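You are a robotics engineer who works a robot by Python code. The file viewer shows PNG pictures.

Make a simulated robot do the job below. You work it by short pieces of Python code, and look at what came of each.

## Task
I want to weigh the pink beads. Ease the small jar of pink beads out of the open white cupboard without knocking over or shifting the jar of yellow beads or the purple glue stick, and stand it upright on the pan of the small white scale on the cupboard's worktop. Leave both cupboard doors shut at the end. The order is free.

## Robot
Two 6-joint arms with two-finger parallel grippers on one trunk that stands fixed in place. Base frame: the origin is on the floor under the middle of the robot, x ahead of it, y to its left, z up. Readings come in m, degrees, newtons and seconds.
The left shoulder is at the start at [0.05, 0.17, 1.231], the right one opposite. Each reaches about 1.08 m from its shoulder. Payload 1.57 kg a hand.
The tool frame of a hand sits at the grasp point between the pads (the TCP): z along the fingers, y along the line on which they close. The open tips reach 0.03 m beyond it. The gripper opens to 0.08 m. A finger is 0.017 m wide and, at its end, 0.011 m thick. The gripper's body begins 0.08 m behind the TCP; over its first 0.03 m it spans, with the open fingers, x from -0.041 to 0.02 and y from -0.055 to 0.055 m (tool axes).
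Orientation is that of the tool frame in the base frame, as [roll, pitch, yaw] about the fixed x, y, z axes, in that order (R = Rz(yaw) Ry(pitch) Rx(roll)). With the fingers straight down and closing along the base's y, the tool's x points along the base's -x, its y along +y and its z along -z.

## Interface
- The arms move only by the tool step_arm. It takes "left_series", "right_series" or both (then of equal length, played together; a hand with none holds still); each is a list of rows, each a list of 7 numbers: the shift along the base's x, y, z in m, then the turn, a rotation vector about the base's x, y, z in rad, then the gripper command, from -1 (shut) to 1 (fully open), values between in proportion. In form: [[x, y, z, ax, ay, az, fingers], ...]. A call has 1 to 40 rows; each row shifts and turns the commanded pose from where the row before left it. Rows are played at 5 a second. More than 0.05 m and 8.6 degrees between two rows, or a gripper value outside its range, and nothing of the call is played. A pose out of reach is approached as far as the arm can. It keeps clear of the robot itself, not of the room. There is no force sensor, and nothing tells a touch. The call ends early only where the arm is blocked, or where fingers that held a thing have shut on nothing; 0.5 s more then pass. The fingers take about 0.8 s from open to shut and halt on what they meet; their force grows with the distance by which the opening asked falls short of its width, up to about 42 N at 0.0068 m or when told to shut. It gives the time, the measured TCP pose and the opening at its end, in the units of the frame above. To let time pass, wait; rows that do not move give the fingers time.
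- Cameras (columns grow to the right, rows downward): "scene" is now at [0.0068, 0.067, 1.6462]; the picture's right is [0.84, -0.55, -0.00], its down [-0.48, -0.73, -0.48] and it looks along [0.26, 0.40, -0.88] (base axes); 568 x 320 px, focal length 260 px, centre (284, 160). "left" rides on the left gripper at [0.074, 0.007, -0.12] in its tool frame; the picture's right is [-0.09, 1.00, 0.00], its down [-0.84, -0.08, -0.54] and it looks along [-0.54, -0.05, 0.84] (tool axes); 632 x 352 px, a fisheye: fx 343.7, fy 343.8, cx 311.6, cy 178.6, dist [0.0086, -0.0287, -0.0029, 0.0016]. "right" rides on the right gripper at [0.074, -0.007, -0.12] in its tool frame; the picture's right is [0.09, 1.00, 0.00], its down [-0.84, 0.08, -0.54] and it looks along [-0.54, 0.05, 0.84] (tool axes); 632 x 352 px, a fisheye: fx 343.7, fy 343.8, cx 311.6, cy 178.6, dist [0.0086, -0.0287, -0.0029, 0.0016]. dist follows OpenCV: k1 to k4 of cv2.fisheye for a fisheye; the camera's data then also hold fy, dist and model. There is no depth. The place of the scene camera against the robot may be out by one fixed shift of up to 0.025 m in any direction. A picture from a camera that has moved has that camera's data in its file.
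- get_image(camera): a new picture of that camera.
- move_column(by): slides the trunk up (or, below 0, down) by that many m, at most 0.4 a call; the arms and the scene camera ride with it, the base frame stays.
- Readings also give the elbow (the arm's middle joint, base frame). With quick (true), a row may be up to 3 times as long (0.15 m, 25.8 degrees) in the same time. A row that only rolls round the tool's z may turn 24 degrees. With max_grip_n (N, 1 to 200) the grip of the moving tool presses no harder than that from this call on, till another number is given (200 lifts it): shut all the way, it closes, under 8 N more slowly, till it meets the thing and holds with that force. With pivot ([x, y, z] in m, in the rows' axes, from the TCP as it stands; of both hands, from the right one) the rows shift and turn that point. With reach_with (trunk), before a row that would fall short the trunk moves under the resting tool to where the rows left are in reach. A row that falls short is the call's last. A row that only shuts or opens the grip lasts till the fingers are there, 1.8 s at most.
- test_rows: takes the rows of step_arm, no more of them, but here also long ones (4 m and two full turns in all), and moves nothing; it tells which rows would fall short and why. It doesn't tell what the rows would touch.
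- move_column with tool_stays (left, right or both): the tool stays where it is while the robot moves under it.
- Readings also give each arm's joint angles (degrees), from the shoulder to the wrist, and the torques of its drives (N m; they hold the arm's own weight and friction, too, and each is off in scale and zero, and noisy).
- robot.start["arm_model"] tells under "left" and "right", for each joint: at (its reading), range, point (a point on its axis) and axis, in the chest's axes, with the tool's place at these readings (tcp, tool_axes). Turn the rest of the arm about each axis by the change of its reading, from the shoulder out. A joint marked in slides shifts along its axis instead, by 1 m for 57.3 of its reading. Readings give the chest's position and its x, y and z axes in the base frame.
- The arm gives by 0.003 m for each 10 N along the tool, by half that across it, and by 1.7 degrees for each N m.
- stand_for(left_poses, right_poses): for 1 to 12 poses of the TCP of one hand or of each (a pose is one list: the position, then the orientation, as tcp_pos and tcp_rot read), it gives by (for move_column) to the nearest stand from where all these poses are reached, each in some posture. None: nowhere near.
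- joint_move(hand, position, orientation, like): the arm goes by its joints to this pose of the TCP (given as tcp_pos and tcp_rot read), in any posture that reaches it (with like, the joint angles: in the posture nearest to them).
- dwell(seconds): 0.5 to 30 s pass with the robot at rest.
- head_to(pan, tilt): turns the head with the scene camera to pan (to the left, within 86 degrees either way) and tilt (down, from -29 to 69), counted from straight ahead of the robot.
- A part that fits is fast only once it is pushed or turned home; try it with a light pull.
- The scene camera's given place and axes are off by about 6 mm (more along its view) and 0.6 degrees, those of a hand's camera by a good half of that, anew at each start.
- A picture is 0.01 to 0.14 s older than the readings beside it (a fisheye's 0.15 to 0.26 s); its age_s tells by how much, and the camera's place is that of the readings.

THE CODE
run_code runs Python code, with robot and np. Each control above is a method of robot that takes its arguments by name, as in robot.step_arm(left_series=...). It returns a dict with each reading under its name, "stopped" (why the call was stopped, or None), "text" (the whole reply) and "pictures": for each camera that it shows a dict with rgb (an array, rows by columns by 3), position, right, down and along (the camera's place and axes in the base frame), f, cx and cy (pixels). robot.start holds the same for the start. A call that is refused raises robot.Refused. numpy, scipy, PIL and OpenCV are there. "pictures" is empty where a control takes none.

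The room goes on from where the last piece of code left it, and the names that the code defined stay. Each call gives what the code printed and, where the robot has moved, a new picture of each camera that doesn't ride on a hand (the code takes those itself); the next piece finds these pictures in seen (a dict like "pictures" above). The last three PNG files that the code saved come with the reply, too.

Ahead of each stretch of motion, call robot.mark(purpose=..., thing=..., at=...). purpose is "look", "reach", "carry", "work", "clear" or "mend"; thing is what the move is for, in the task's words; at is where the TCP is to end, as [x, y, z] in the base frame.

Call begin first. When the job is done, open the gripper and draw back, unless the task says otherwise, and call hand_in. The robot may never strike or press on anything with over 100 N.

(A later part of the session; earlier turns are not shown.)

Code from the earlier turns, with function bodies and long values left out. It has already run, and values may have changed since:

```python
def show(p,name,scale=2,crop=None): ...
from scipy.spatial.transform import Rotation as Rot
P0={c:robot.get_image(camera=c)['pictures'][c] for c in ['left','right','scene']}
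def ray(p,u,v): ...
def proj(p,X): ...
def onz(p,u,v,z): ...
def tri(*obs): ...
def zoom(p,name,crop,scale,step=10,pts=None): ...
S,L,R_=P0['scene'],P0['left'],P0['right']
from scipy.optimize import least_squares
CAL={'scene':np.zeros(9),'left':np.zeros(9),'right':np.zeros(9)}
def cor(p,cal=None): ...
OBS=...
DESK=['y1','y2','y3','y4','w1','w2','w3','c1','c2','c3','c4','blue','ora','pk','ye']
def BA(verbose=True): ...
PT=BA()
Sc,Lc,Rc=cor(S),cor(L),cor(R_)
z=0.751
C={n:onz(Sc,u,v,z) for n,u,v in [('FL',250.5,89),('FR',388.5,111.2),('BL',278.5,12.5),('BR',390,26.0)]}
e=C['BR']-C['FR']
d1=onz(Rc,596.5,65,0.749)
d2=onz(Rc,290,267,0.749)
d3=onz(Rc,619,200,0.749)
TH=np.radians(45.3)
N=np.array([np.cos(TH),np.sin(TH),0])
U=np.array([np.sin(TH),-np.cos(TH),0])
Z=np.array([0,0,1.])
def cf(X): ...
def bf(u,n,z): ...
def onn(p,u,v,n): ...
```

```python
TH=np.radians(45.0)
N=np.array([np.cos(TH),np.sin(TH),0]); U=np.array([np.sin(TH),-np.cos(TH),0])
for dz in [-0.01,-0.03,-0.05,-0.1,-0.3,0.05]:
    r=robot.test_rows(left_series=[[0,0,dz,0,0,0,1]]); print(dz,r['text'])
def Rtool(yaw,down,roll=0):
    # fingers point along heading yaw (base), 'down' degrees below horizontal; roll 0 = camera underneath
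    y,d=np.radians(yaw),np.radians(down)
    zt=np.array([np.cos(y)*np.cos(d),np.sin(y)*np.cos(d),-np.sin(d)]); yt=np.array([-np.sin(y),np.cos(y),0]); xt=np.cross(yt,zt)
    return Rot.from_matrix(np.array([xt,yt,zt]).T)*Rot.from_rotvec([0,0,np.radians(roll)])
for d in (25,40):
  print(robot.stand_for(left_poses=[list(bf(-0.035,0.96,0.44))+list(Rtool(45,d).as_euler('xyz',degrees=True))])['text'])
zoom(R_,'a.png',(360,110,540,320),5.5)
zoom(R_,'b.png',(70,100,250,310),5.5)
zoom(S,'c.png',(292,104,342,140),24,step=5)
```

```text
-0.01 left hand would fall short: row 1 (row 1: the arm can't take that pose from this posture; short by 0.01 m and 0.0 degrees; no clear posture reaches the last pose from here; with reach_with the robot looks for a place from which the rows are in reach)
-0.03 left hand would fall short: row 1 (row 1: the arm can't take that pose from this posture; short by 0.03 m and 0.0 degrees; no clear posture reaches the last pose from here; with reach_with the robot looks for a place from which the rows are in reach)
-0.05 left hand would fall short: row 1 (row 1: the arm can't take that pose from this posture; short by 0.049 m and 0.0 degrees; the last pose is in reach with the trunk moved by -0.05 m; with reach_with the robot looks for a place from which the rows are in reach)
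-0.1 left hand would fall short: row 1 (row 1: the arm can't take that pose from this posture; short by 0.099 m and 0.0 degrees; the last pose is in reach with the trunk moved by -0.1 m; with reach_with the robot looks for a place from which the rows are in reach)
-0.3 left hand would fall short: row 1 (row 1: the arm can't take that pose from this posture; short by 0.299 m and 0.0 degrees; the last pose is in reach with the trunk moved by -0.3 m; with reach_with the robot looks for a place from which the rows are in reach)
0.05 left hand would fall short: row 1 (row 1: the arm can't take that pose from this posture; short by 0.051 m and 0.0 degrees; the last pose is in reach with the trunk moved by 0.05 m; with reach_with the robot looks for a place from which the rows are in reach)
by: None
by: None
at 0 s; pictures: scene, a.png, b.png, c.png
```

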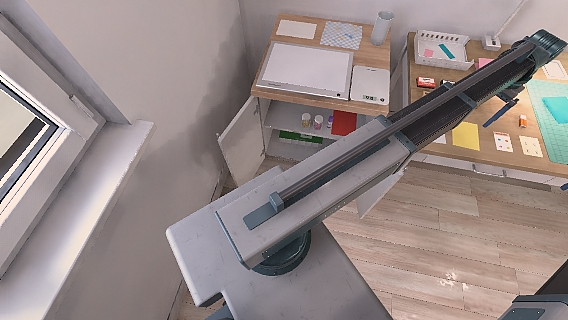

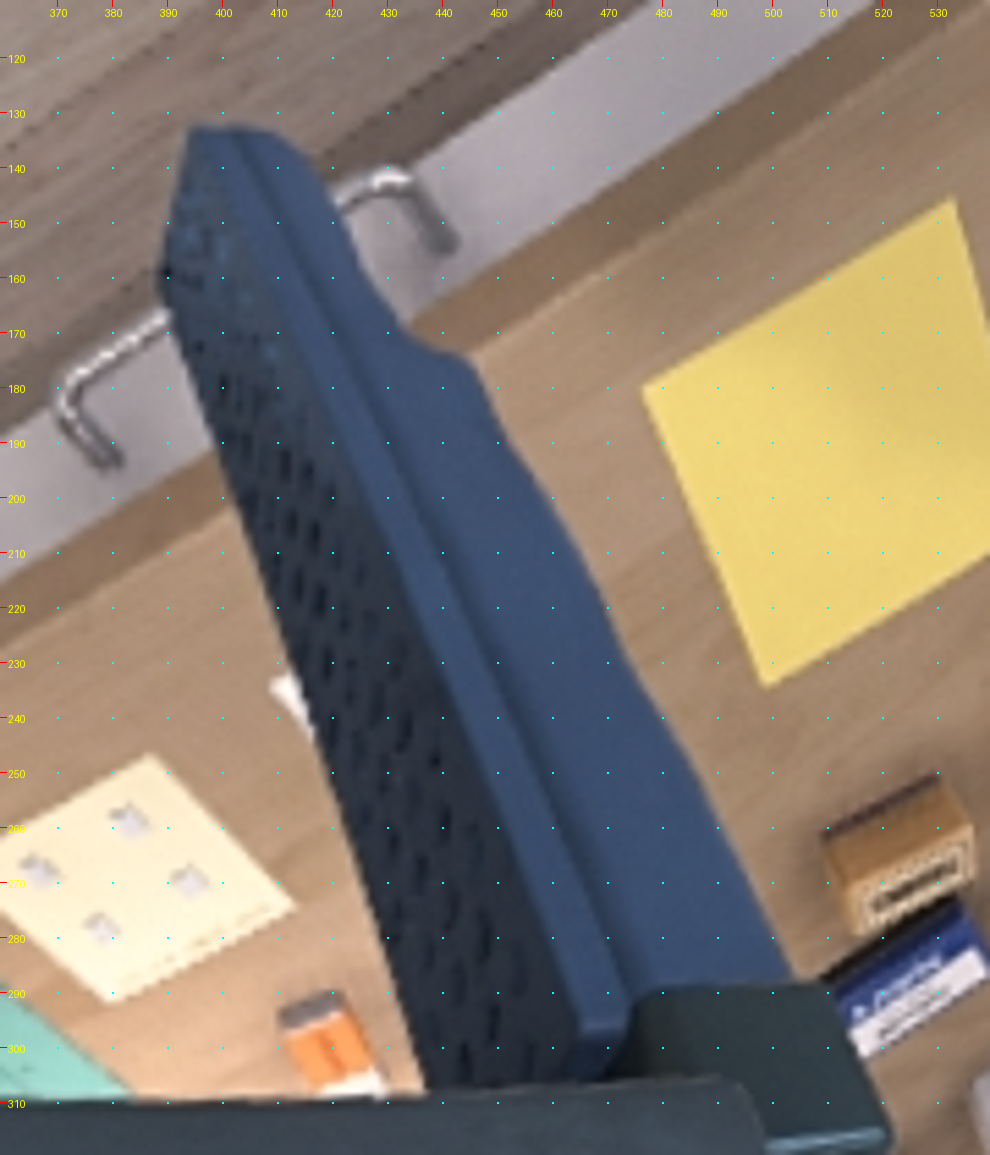

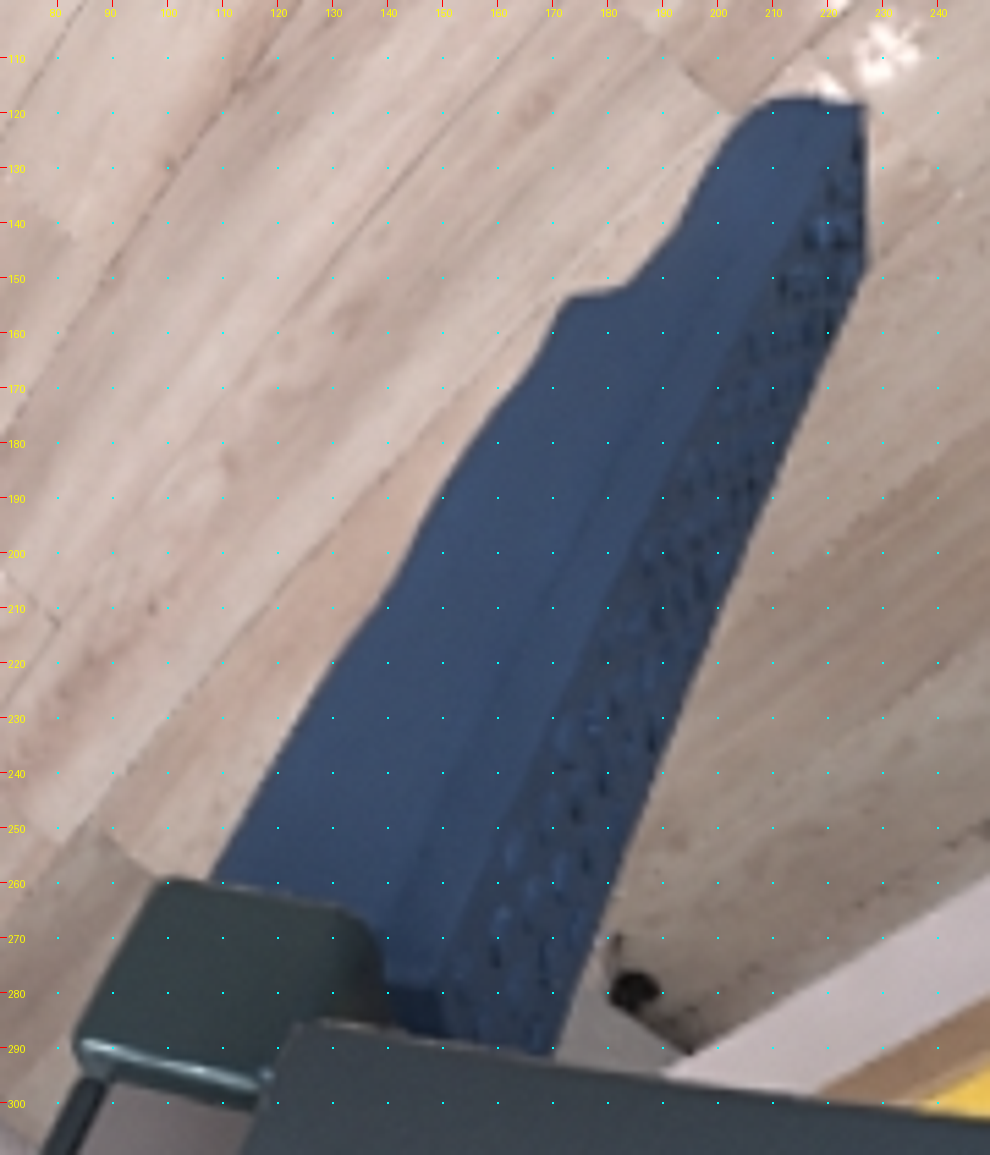

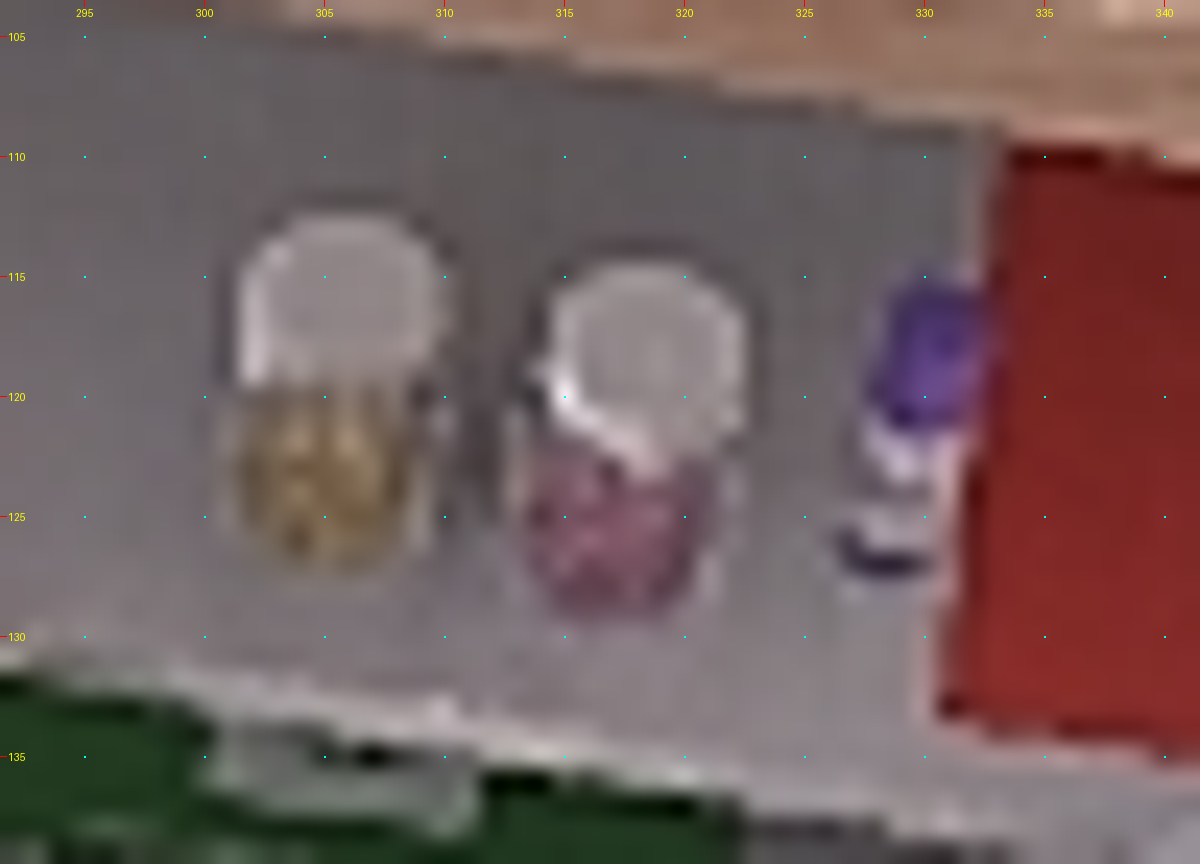

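```python
ST=dict(robot.start)
def upd(r):
    for k,v in r.items():
        if k not in('pictures',): ST[k]=v
    return r
def pose(h): return np.array(ST[h+'_tcp_pos']),Rot.from_euler('xyz',ST[h+'_tcp_rot'],degrees=True)
def wrist(h):
    p,R=pose(h); return p-0.22*R.apply([0,0,1])
# finger profile
p,R=pose('right')
def ontoolx(P,u,v,x,p,R):
    o,d=ray(P,u,v); o=R.inv().apply(o-p); d=R.inv().apply(d); return o+d*(x-o[0])/d[0]
for u,v in [(394,132.5),(410,134),(420,146),(426,160),(435,172),(445,174),(460,202),(485,250),(503,286),(465,295),(226.5,118),(208,118),(193,140),(183,151),(172,154),(140,207),(108,258)]:
    print((u,v),ontoolx(Rc,u,v,0.0085,p,R))
def mkrows(h,poses,grips):
    p,R=pose(h); rows=[]
    if np.isscalar(grips): grips=[grips]*len(poses)
    for (q,Q),g in zip(poses,grips):
        rows.append([float(x) for x in list(q-p)+list((Q*R.inv()).as_rotvec())+[g]]); p,R=q,Q
    return rows
def ease(n):
    t=np.arange(1,n+1)/n; return 0.5-0.5*np.cos(np.pi*t)
def wpose(w,yaw,down,roll=0):
    Q=Rtool(yaw,down,roll); return w+0.22*Q.apply([0,0,1]),Q
def G(o): return float(np.clip(o/0.04-1,-1,1))
w0=wrist('left'); print(w0,cf(w0))
print({k:cf(PT[k]) for k in ['pink','glue']})
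w1=bf(-0.036,0.615,w0[2])
poses=[wpose(w0+(w1-w0)*s,45*s,90-55*s) for s in ease(20)]
rows1=mkrows('left',poses,1.0)
print(np.linalg.norm(np.array(rows1)[:,:3],axis=1).max(),np.degrees(np.linalg.norm(np.array(rows1)[:,3:6],axis=1).max()),cf(poses[-1][0]))
print(robot.test_rows(left_series=rows1)['text'])
```

```text
(394, 132.5) [0.0085 0.0378 0.0249]
(410, 134) [0.0085 0.046  0.0252]
(420, 146) [0.0085 0.0477 0.0132]
(426, 160) [0.0085 0.0467 0.0003]
(435, 172) [ 0.0085  0.0478 -0.009 ]
(445, 174) [ 0.0085  0.052  -0.0099]
(460, 202) [ 0.0085  0.0516 -0.0286]
(485, 250) [ 0.0085  0.0515 -0.0531]
(503, 286) [ 0.0085  0.0517 -0.0678]
(465, 295) [ 0.0085  0.0382 -0.0701]
(226.5, 118) [ 0.0085 -0.0411  0.0256]
(208, 118) [ 0.0085 -0.0498  0.0245]
(193, 140) [ 0.0085 -0.05    0.0015]
(183, 151) [ 0.0085 -0.0512 -0.0081]
(172, 154) [ 0.0085 -0.0548 -0.0109]
(140, 207) [ 0.0085 -0.054  -0.0441]
(108, 258) [ 0.0085 -0.0547 -0.0664]
[0.7936 0.1701 1.2291] [0.4409 0.6814 1.2291]
{'pink': array([-0.0367,  0.9621,  0.4167]), 'glue': array([0.0314, 0.977 , 0.4764])}
0.041628914235256435 5.557855074796861 [-0.036   0.7952  1.1029]
every row is in reach
at 0 s; pictures: scene
```

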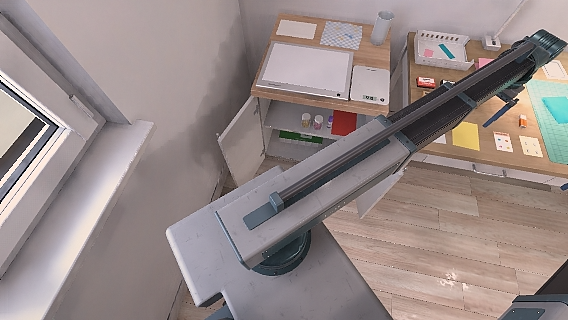

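```python
def pic(c):
    p=robot.get_image(camera=c)['pictures'][c]; p['cam']=c; return p
def rep(r,h='left'):
    upd(r); print('stopped',r['stopped'],'t',r.get('t'),'tcp',cf(pose(h)[0]),ST[h+'_tcp_rot'],'open',ST[h+'_opening'],'q',ST[h+'_joint angles'],'tq',ST[h+'_joint torques'],'chest',ST['chest position'])
robot.mark(purpose='look',thing='the open white cupboard',at=list(pose('left')[0]))
rep(robot.head_to(pan=42,tilt=46))
S1=pic('scene')
robot.mark(purpose='reach',thing='the small jar of pink beads',at=[float(x) for x in bf(-0.036,0.96,0.445)])
rep(robot.step_arm(left_series=rows1))
S2=pic('scene');L2=pic('left')
show(S1,'a.png',2.5);show(S2,'b.png',2.5);show(L2,'c.png',2)
```

```text
stopped None t 1.2 tcp [0.4405 0.6806 1.0091] [-180.0, -0.1, 179.9] open 0.0798 q [0.0, 0.0, 8.6, 10.9, 0.0, -90.0, 0.0] tq [0.13, -0.05, -0.31, 0.1, 0.0, 0.0, -0.01] chest [0.0024, -0.0004, 1.2294]
stopped None t 6.2 tcp [-0.0366  0.7951  1.1039] [-179.8, 55.2, -134.8] open 0.0798 q [39.1, 0.0, 0.7, 2.7, -8.3, -35.3, 10.3] tq [-0.62, -0.04, 0.13, 0.03, -0.14, 0.85, 0.02] chest [0.0017, 0.0013, 1.2309]
at 6 s; pictures: scene, a.png, b.png, c.png
```

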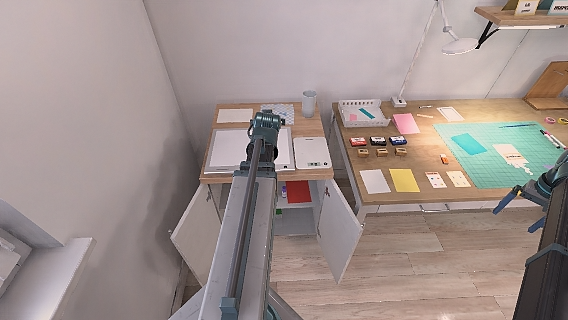

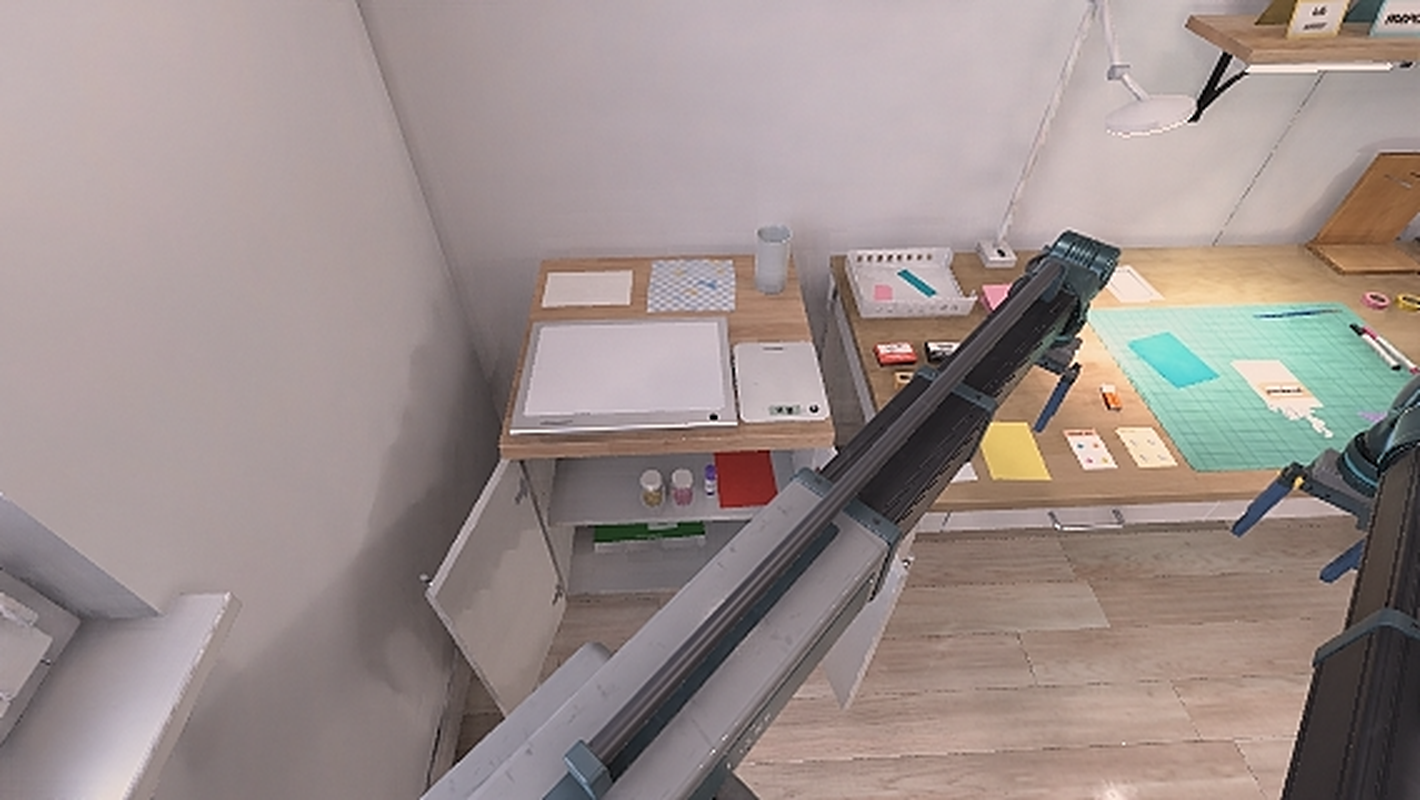

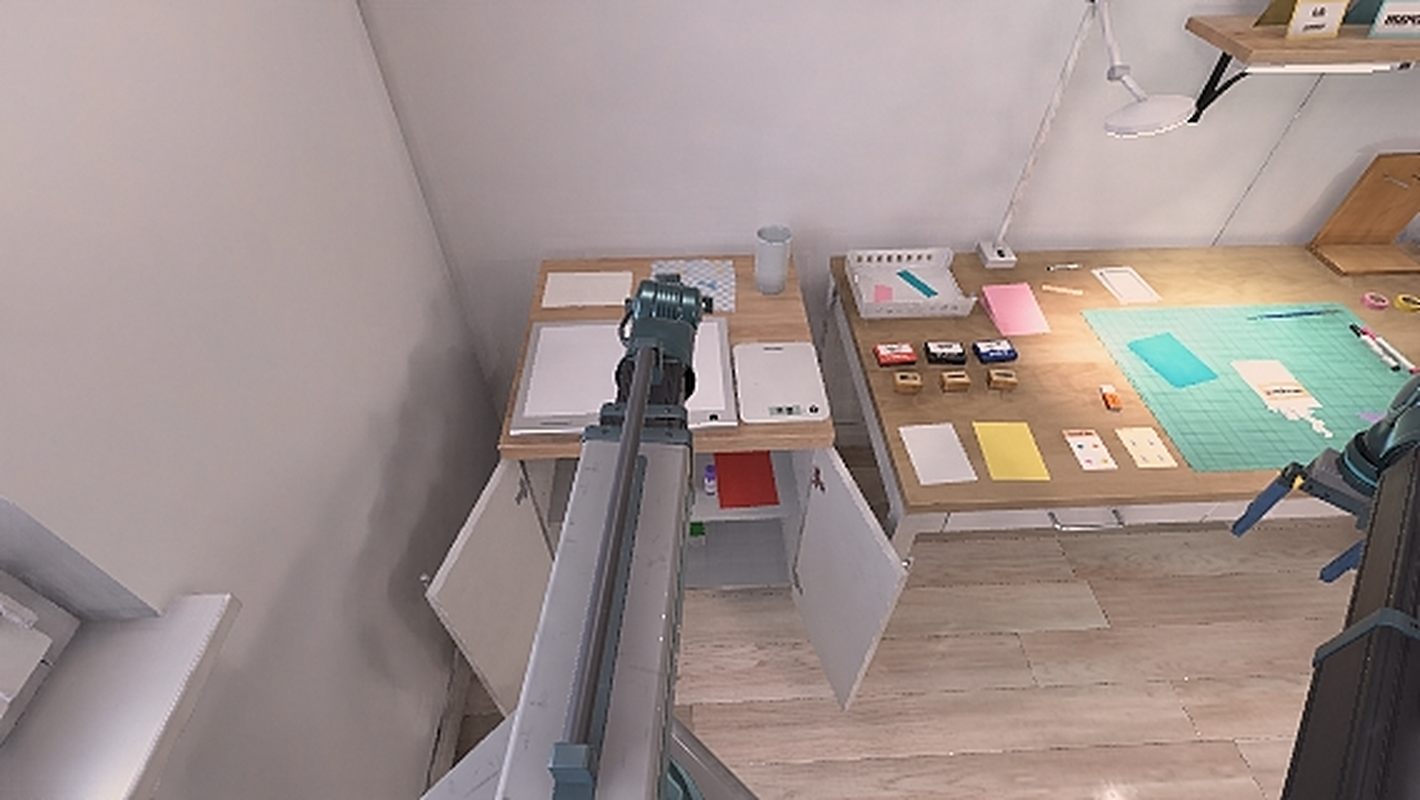

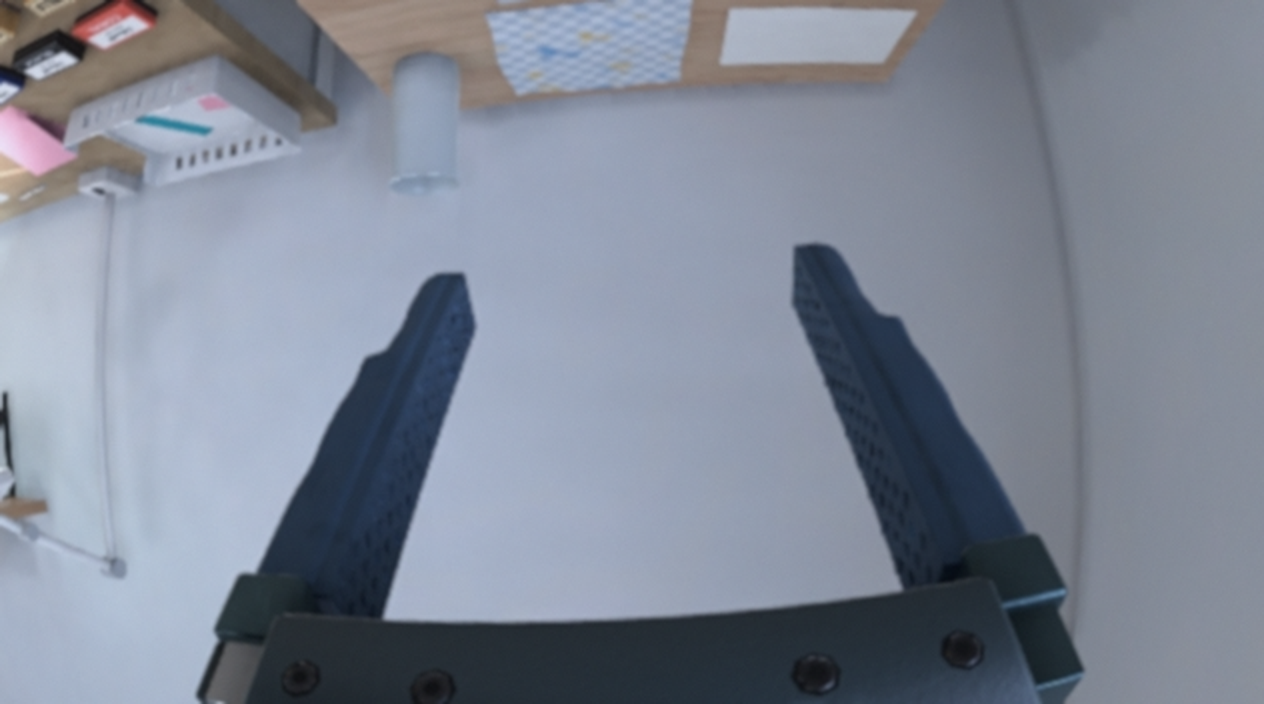

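```python
rep(robot.move_column(by=-0.265))
S3=pic('scene');L3=pic('left');R3=pic('right')
print(cf(pose('right')[0]))
pts=[np.array([x,-0.17,z]) for x in np.arange(0.2,0.85,0.1) for z in (0.0,0.3,0.5)]
zoom(Sc,'a.png',(0,0,568,320),2.2,step=50,pts=pts)
show(L3,'b.png',2);show(R3,'c.png',2)
```

```text
stopped None t 9.5 tcp [-0.0364  0.7946  0.8374] [-179.9, 55.1, -134.8] open 0.0798 q [39.0, 0.0, 0.7, 2.7, -8.4, -35.3, 10.4] tq [0.49, -0.06, 0.24, 0.25, 0.04, 0.68, -0.05] chest [0.0011, -0.0001, 0.9648]
[0.6814 0.4405 0.7442]
at 10 s; pictures: scene, a.png, b.png, c.png
```

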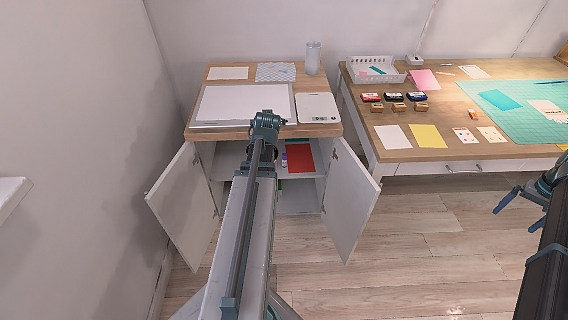

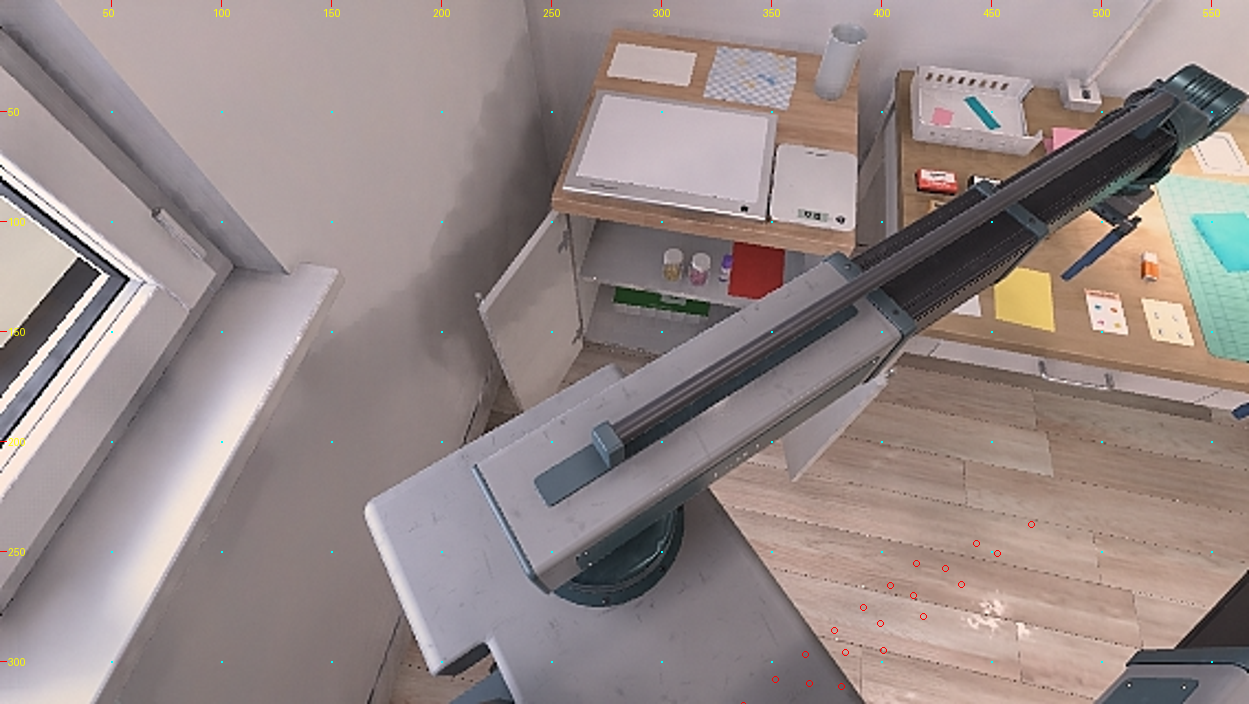

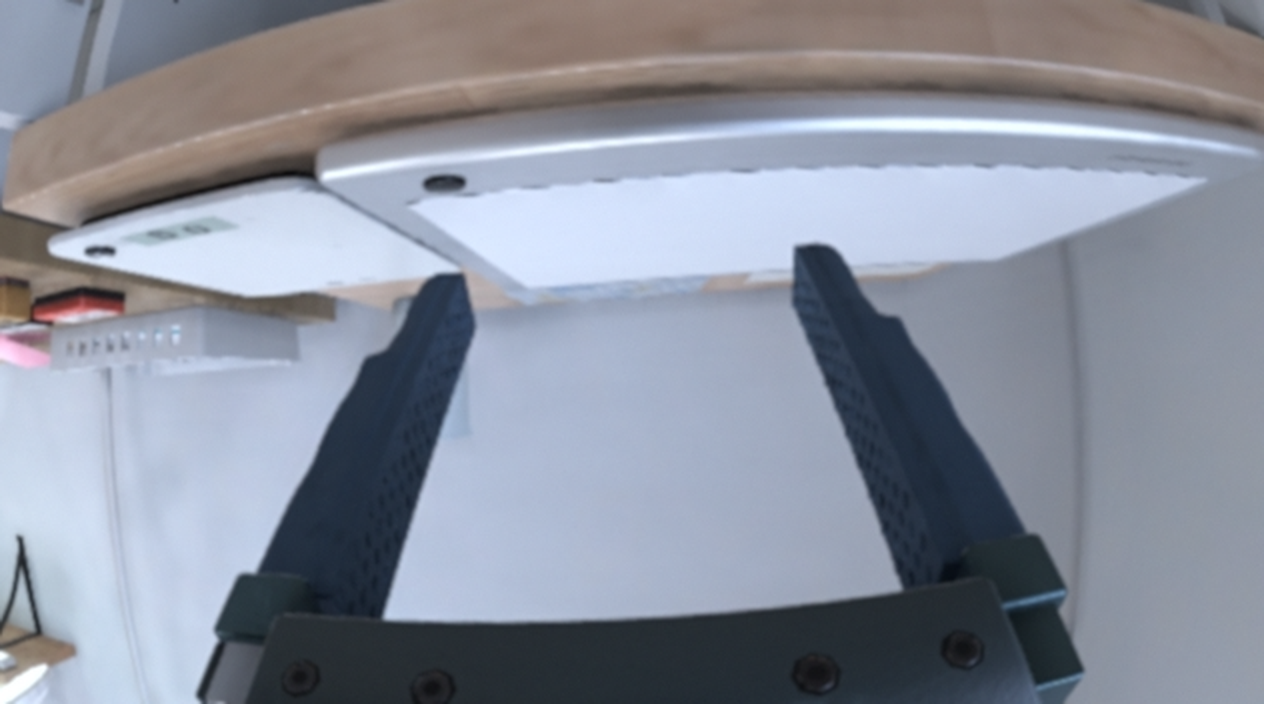

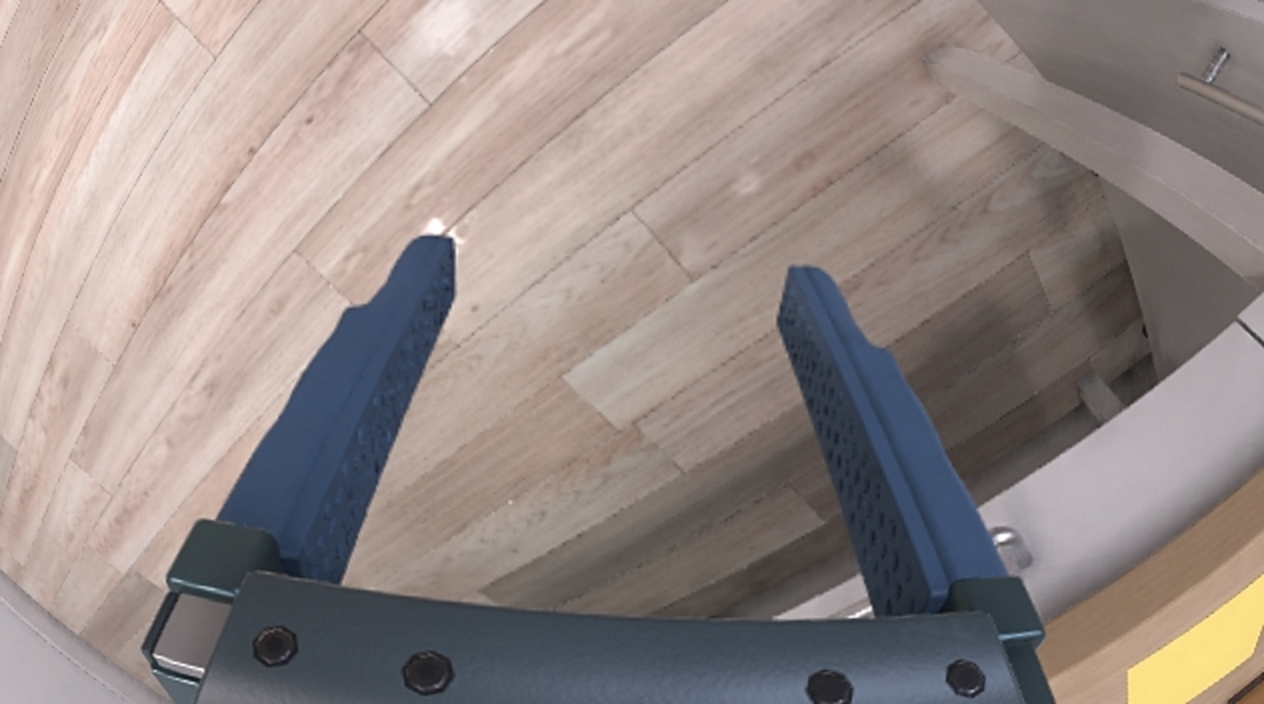

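```python
zoom(S3,'a.png',(135,50,395,280),5.2)
zoom(L3,'b.png',(0,0,330,180),4.2)
zoom(S2,'c.png',(160,85,380,290),6)
```

```text
at 10 s; pictures: a.png, b.png, c.png
```

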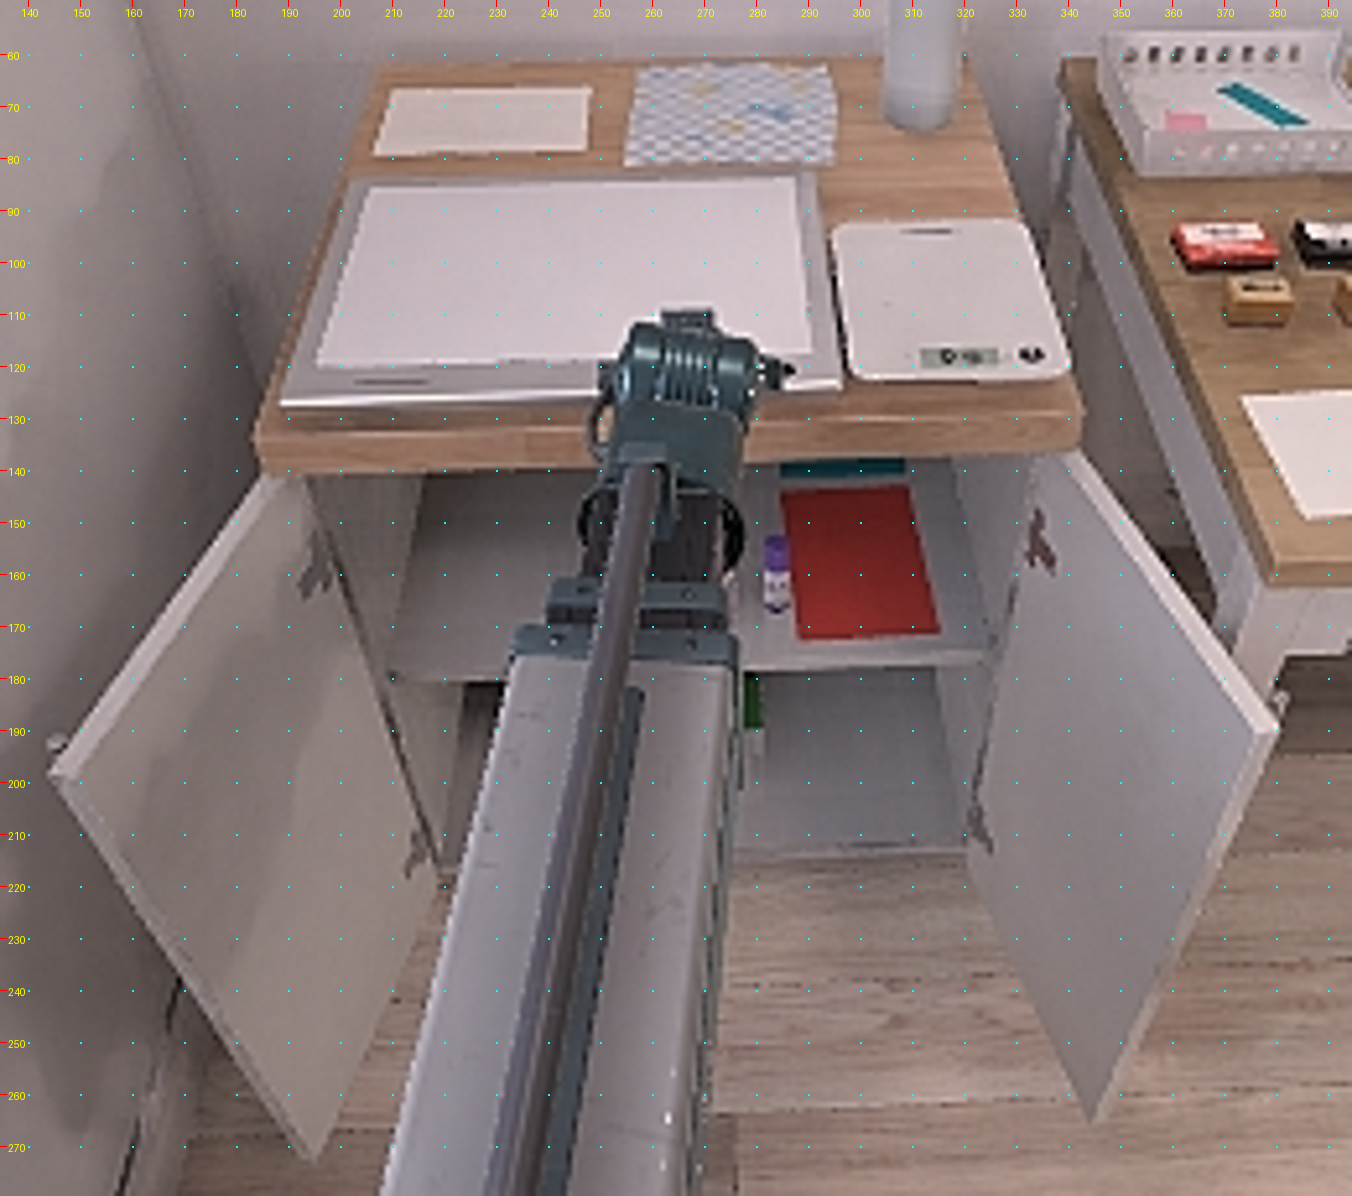

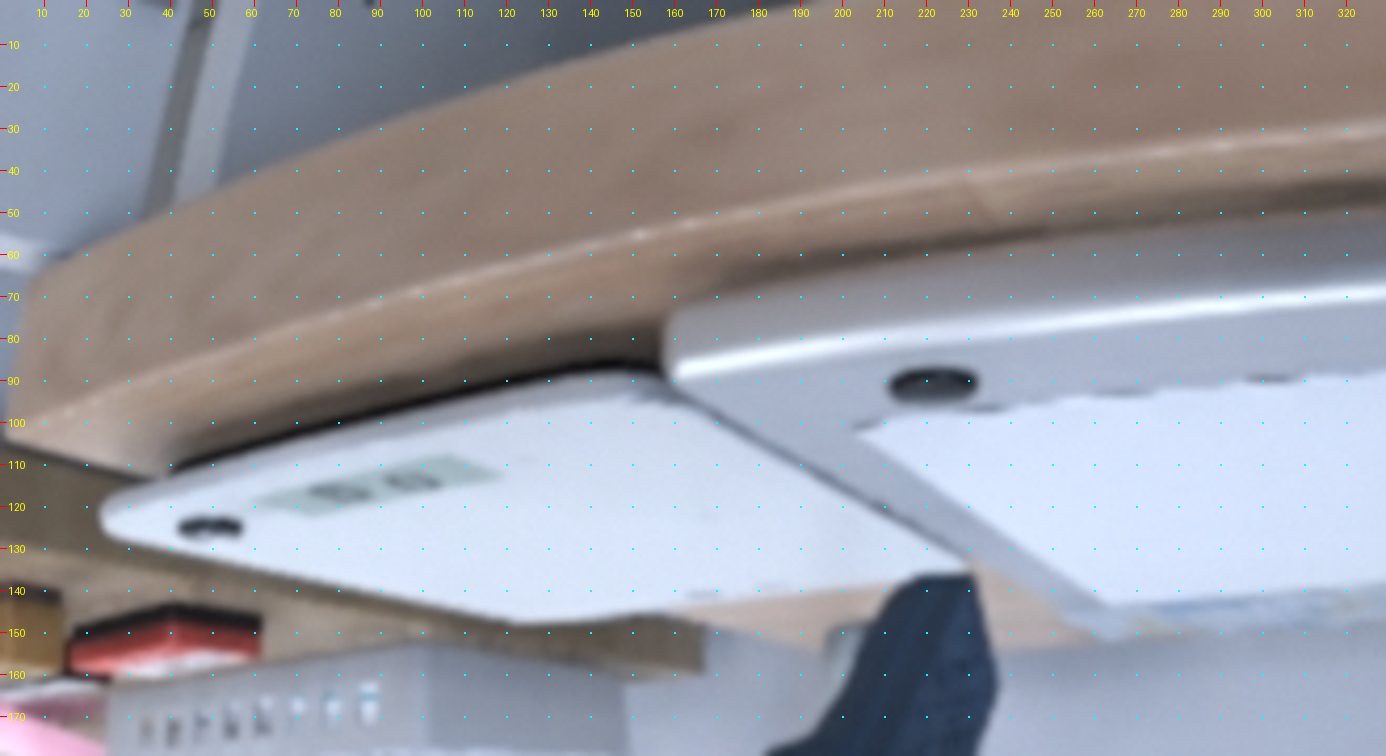

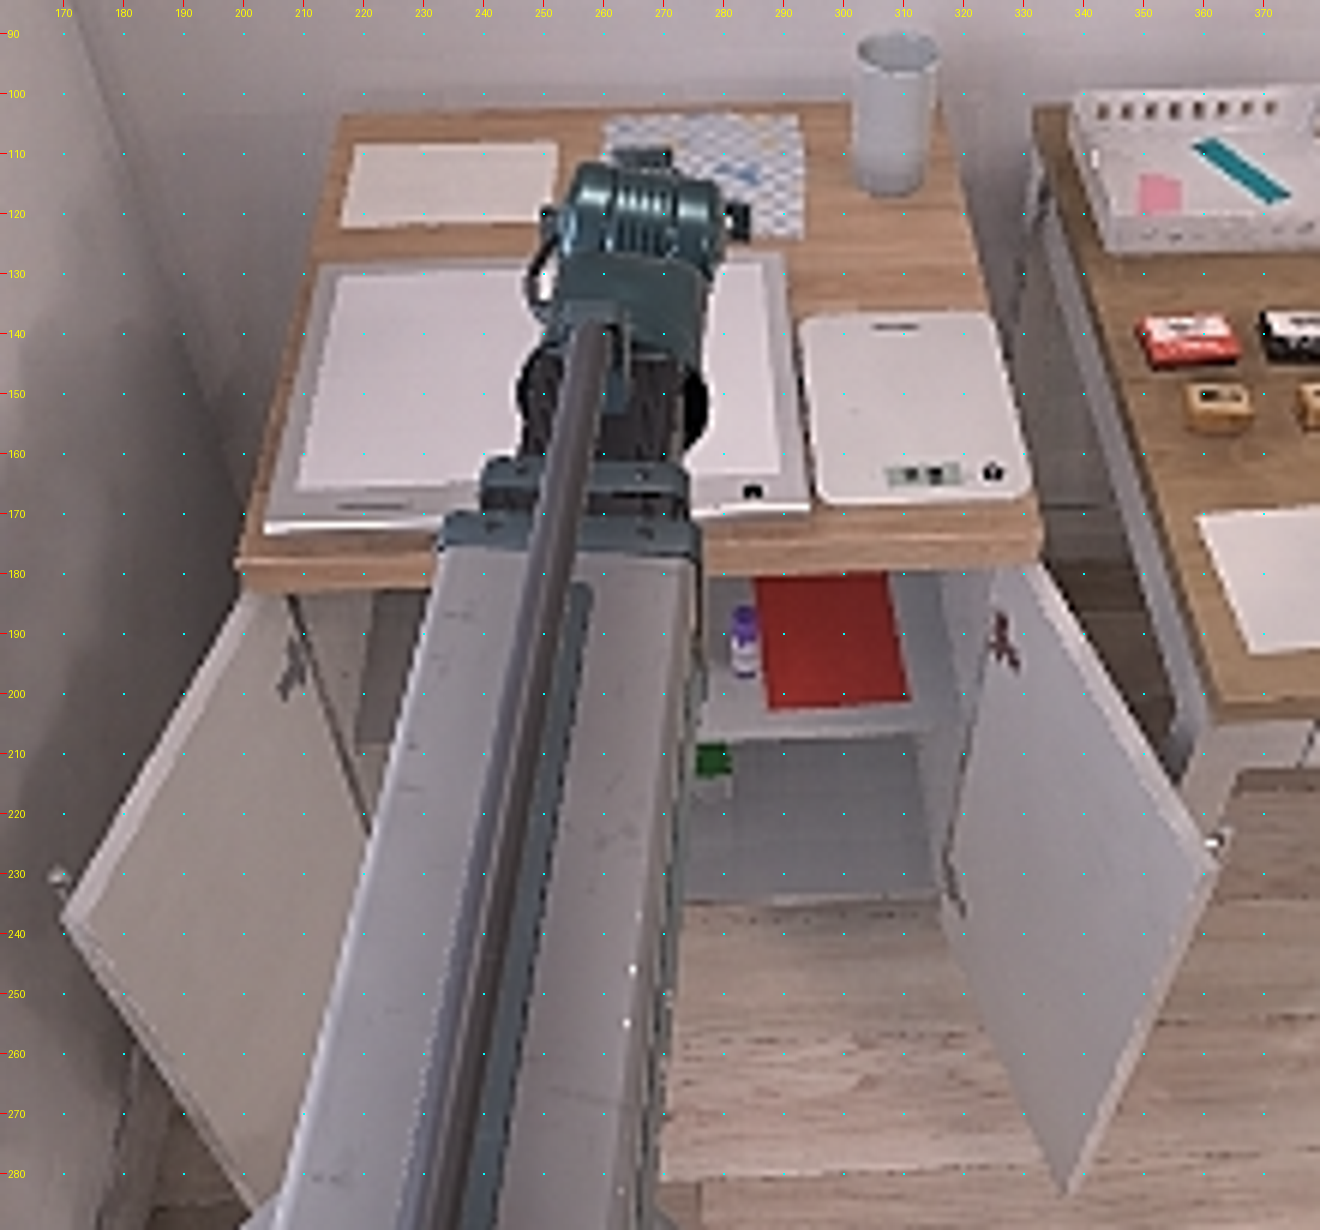

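```python
OBS['button']+=[(S3,332.8,117.7),(L3,49.6,125),(S2,325,163.1)]
OBS['disp']+=[(S3,319.1,118),(L3,89.5,115.2),(S2,313.4,163.5)]
OBS['logo']+=[(S3,312.6,93.9),(S2,308.7,138.8)]
OBS['padbtn']=[(S,337.9,94.2),(S2,284.9,166.3),(L3,221.7,91)]
OBS['topFR']+=[(S3,342.8,129.2),(S2,333,174.3),(L3,1.5,101.5)]
OBS['topFL']=[(S,250.5,89.6),(S3,183.3,133.5),(S2,198.6,178.2)]
OBS['coral']+=[(S3,369.2,93.9),(S2,357,138.7)]
OBS['w3']+=[(S3,373,125.3),(S2,359,170.3)]
OBS['w1']+=[(S3,386,149.3),(S2,368,193.4)]
OBS['hR']+=[(S3,380.6,184.3),(S2,362.4,224.2)]
OBS['glue']+=[(S3,283.7,155.8),(S2,283.4,188.4)]
PT=BA(False)
for n in ['button','disp','logo','padbtn','topFR','topFL','hR','glue','pink','y1']:
    print(n,cf(PT[n]),[np.round(proj(cor(p),PT[n])-[u,v],1).tolist() for p,u,v in OBS[n]])
for u,v in [(300,33),(200,47),(100,69)]: print(cf(onz(cor(L3),u,v,0.751)))
```

```text
scene [ 0.0008  0.0005  0.0002 -0.0006  0.0028 -0.0051 -0.0029 -0.0068 -0.0127]
left [-0.     -0.0001 -0.0023 -0.0007 -0.     -0.0019 -0.      0.      0.    ]
right [-0.0001 -0.      0.0015 -0.0012  0.0002  0.0003  0.     -0.     -0.    ]
button [0.2206 0.8958 0.7667] [[0.2, -0.1], [-0.1, -0.1], [0.1, -0.1], [0.2, 0.0], [-0.0, 0.3]]
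disp [0.1661 0.8974 0.7655] [[-0.1, -0.1], [0.4, 0.2], [0.1, -0.0], [-0.2, -0.2], [-0.0, 0.2]]
logo [0.1637 1.0742 0.7651] [[-0.1, -0.1], [0.0, 0.0], [0.3, 0.0], [-0.2, 0.1]]
padbtn [0.03   0.8819 0.7699] [[0.2, -0.2], [-0.2, 0.2], [-0.0, -0.0]]
topFR [0.2544 0.8493 0.7453] [[-0.7, 1.3], [-0.3, 0.0], [-0.0, -0.2], [0.2, -0.7], [0.1, 0.1]]
topFL [-0.3633  0.8506  0.7439] [[0.0, -0.2], [-0.3, 0.1], [0.4, 0.0]]
hR [0.3564 0.632  0.6642] [[0.2, -0.2], [-0.2, -0.5], [-0.8, 0.3], [0.8, -1.0]]
glue [0.0306 0.978  0.4768] [[-0.2, -0.2], [0.4, 0.6], [0.1, 0.2], [0.2, 0.4]]
pink [-0.0358  0.9609  0.4176] [[-0.0, 0.1], [0.1, 0.1]]
y1 [0.5106 0.732  0.7494] [[0.0, -0.1], [0.1, -0.1], [-0.2, -0.1]]
[-0.0318  0.842   0.751 ]
[0.0322 0.8425 0.751 ]
[0.1115 0.8414 0.751 ]
at 10 s; pictures: none, as the robot has not moved
```

```python
rep(robot.move_column(by=-0.392))
S4=pic('scene');L4=pic('left');R4=pic('right')
show(L4,'a.png',2);zoom(L4,'b.png',(200,90,440,260),5.5);show(R4,'c.png',1.5)
```

```text
stopped None t 14.3 tcp [-0.0361  0.7936  0.4456] [-180.0, 55.2, -135.0] open 0.0798 q [39.0, 0.0, 0.7, 2.7, -8.4, -35.3, 10.4] tq [-0.19, -0.06, -0.28, 0.01, -0.09, 0.78, 0.0] chest [0.0003, 0.0007, 0.573]
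at 14 s; pictures: scene, a.png, b.png, c.png
```

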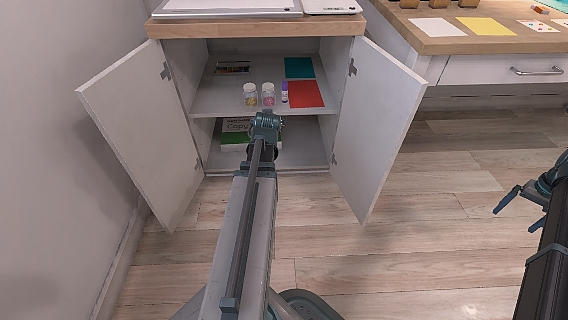

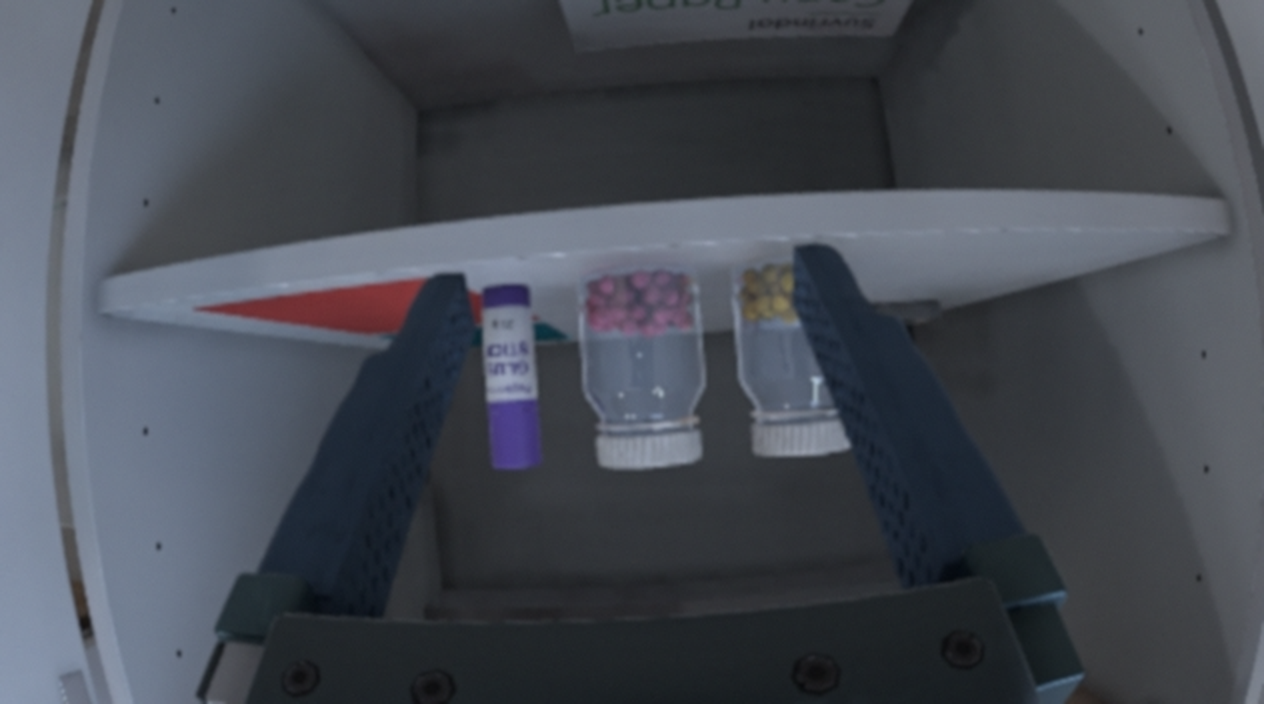

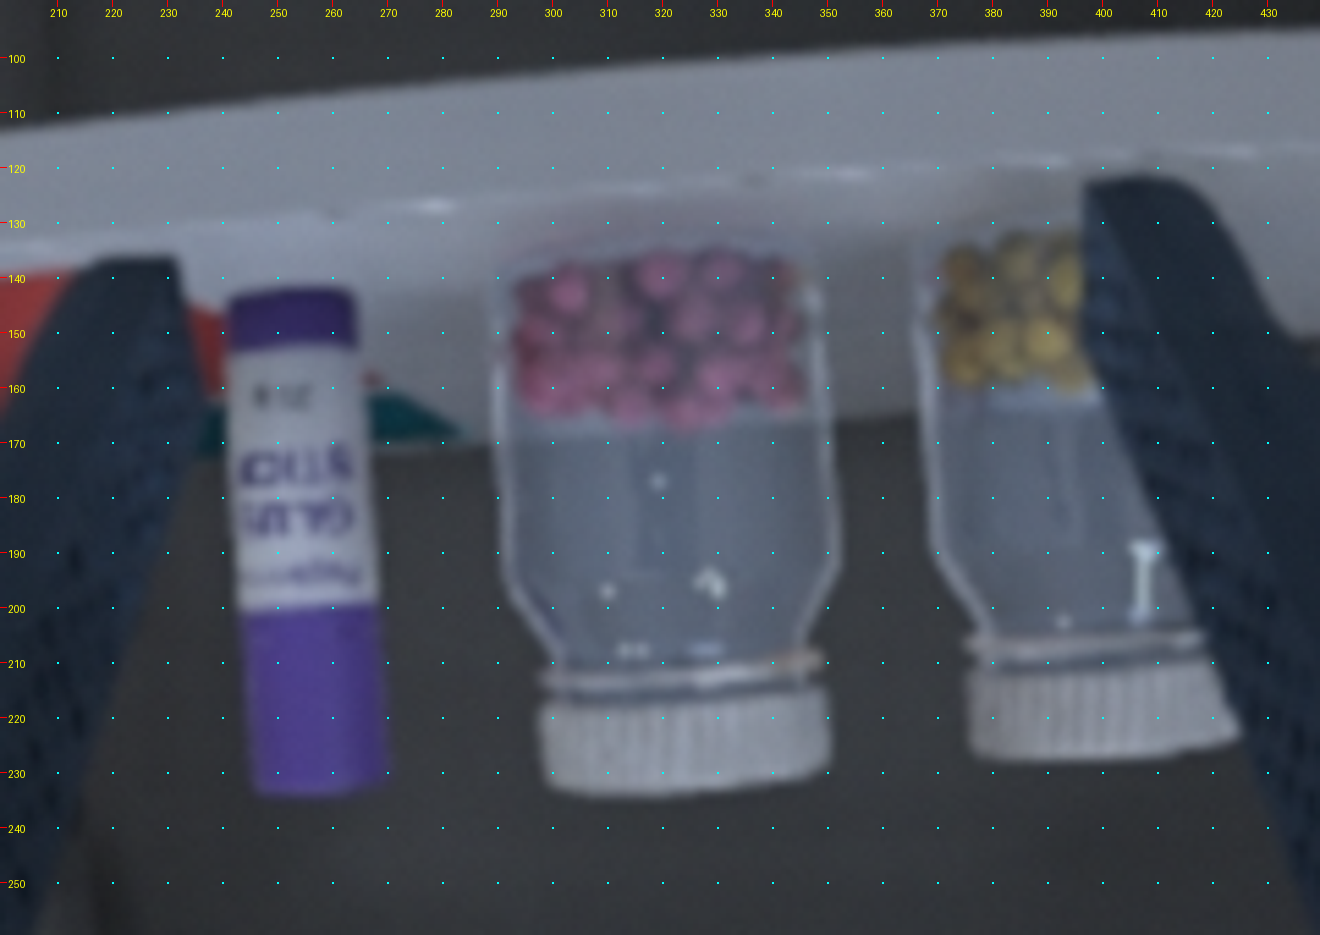

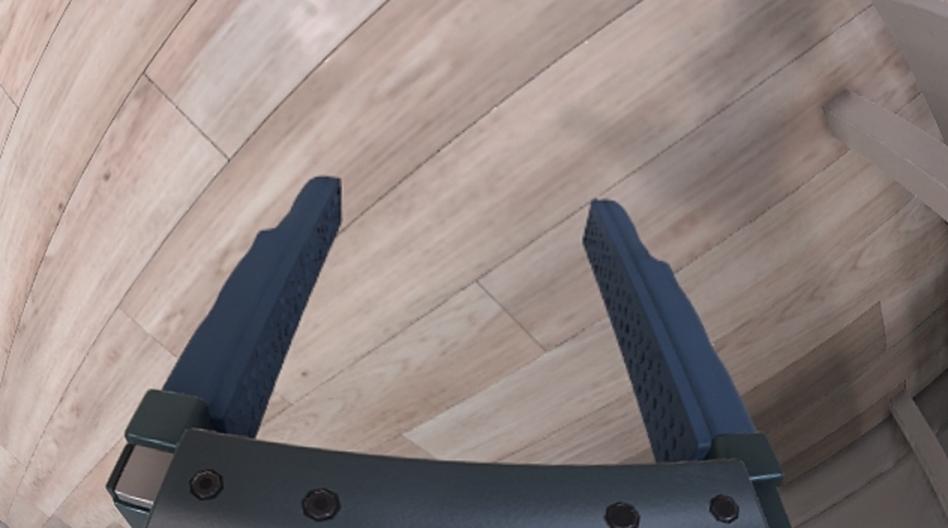

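```python
zoom(S4,'a.png',(235,70,330,125),14,step=5)
zoom(S4,'b.png',(65,0,440,240),3.7)
zoom(L4,'c.png',(40,110,300,200),5.3)
```

```text
at 14 s; pictures: a.png, b.png, c.png
```

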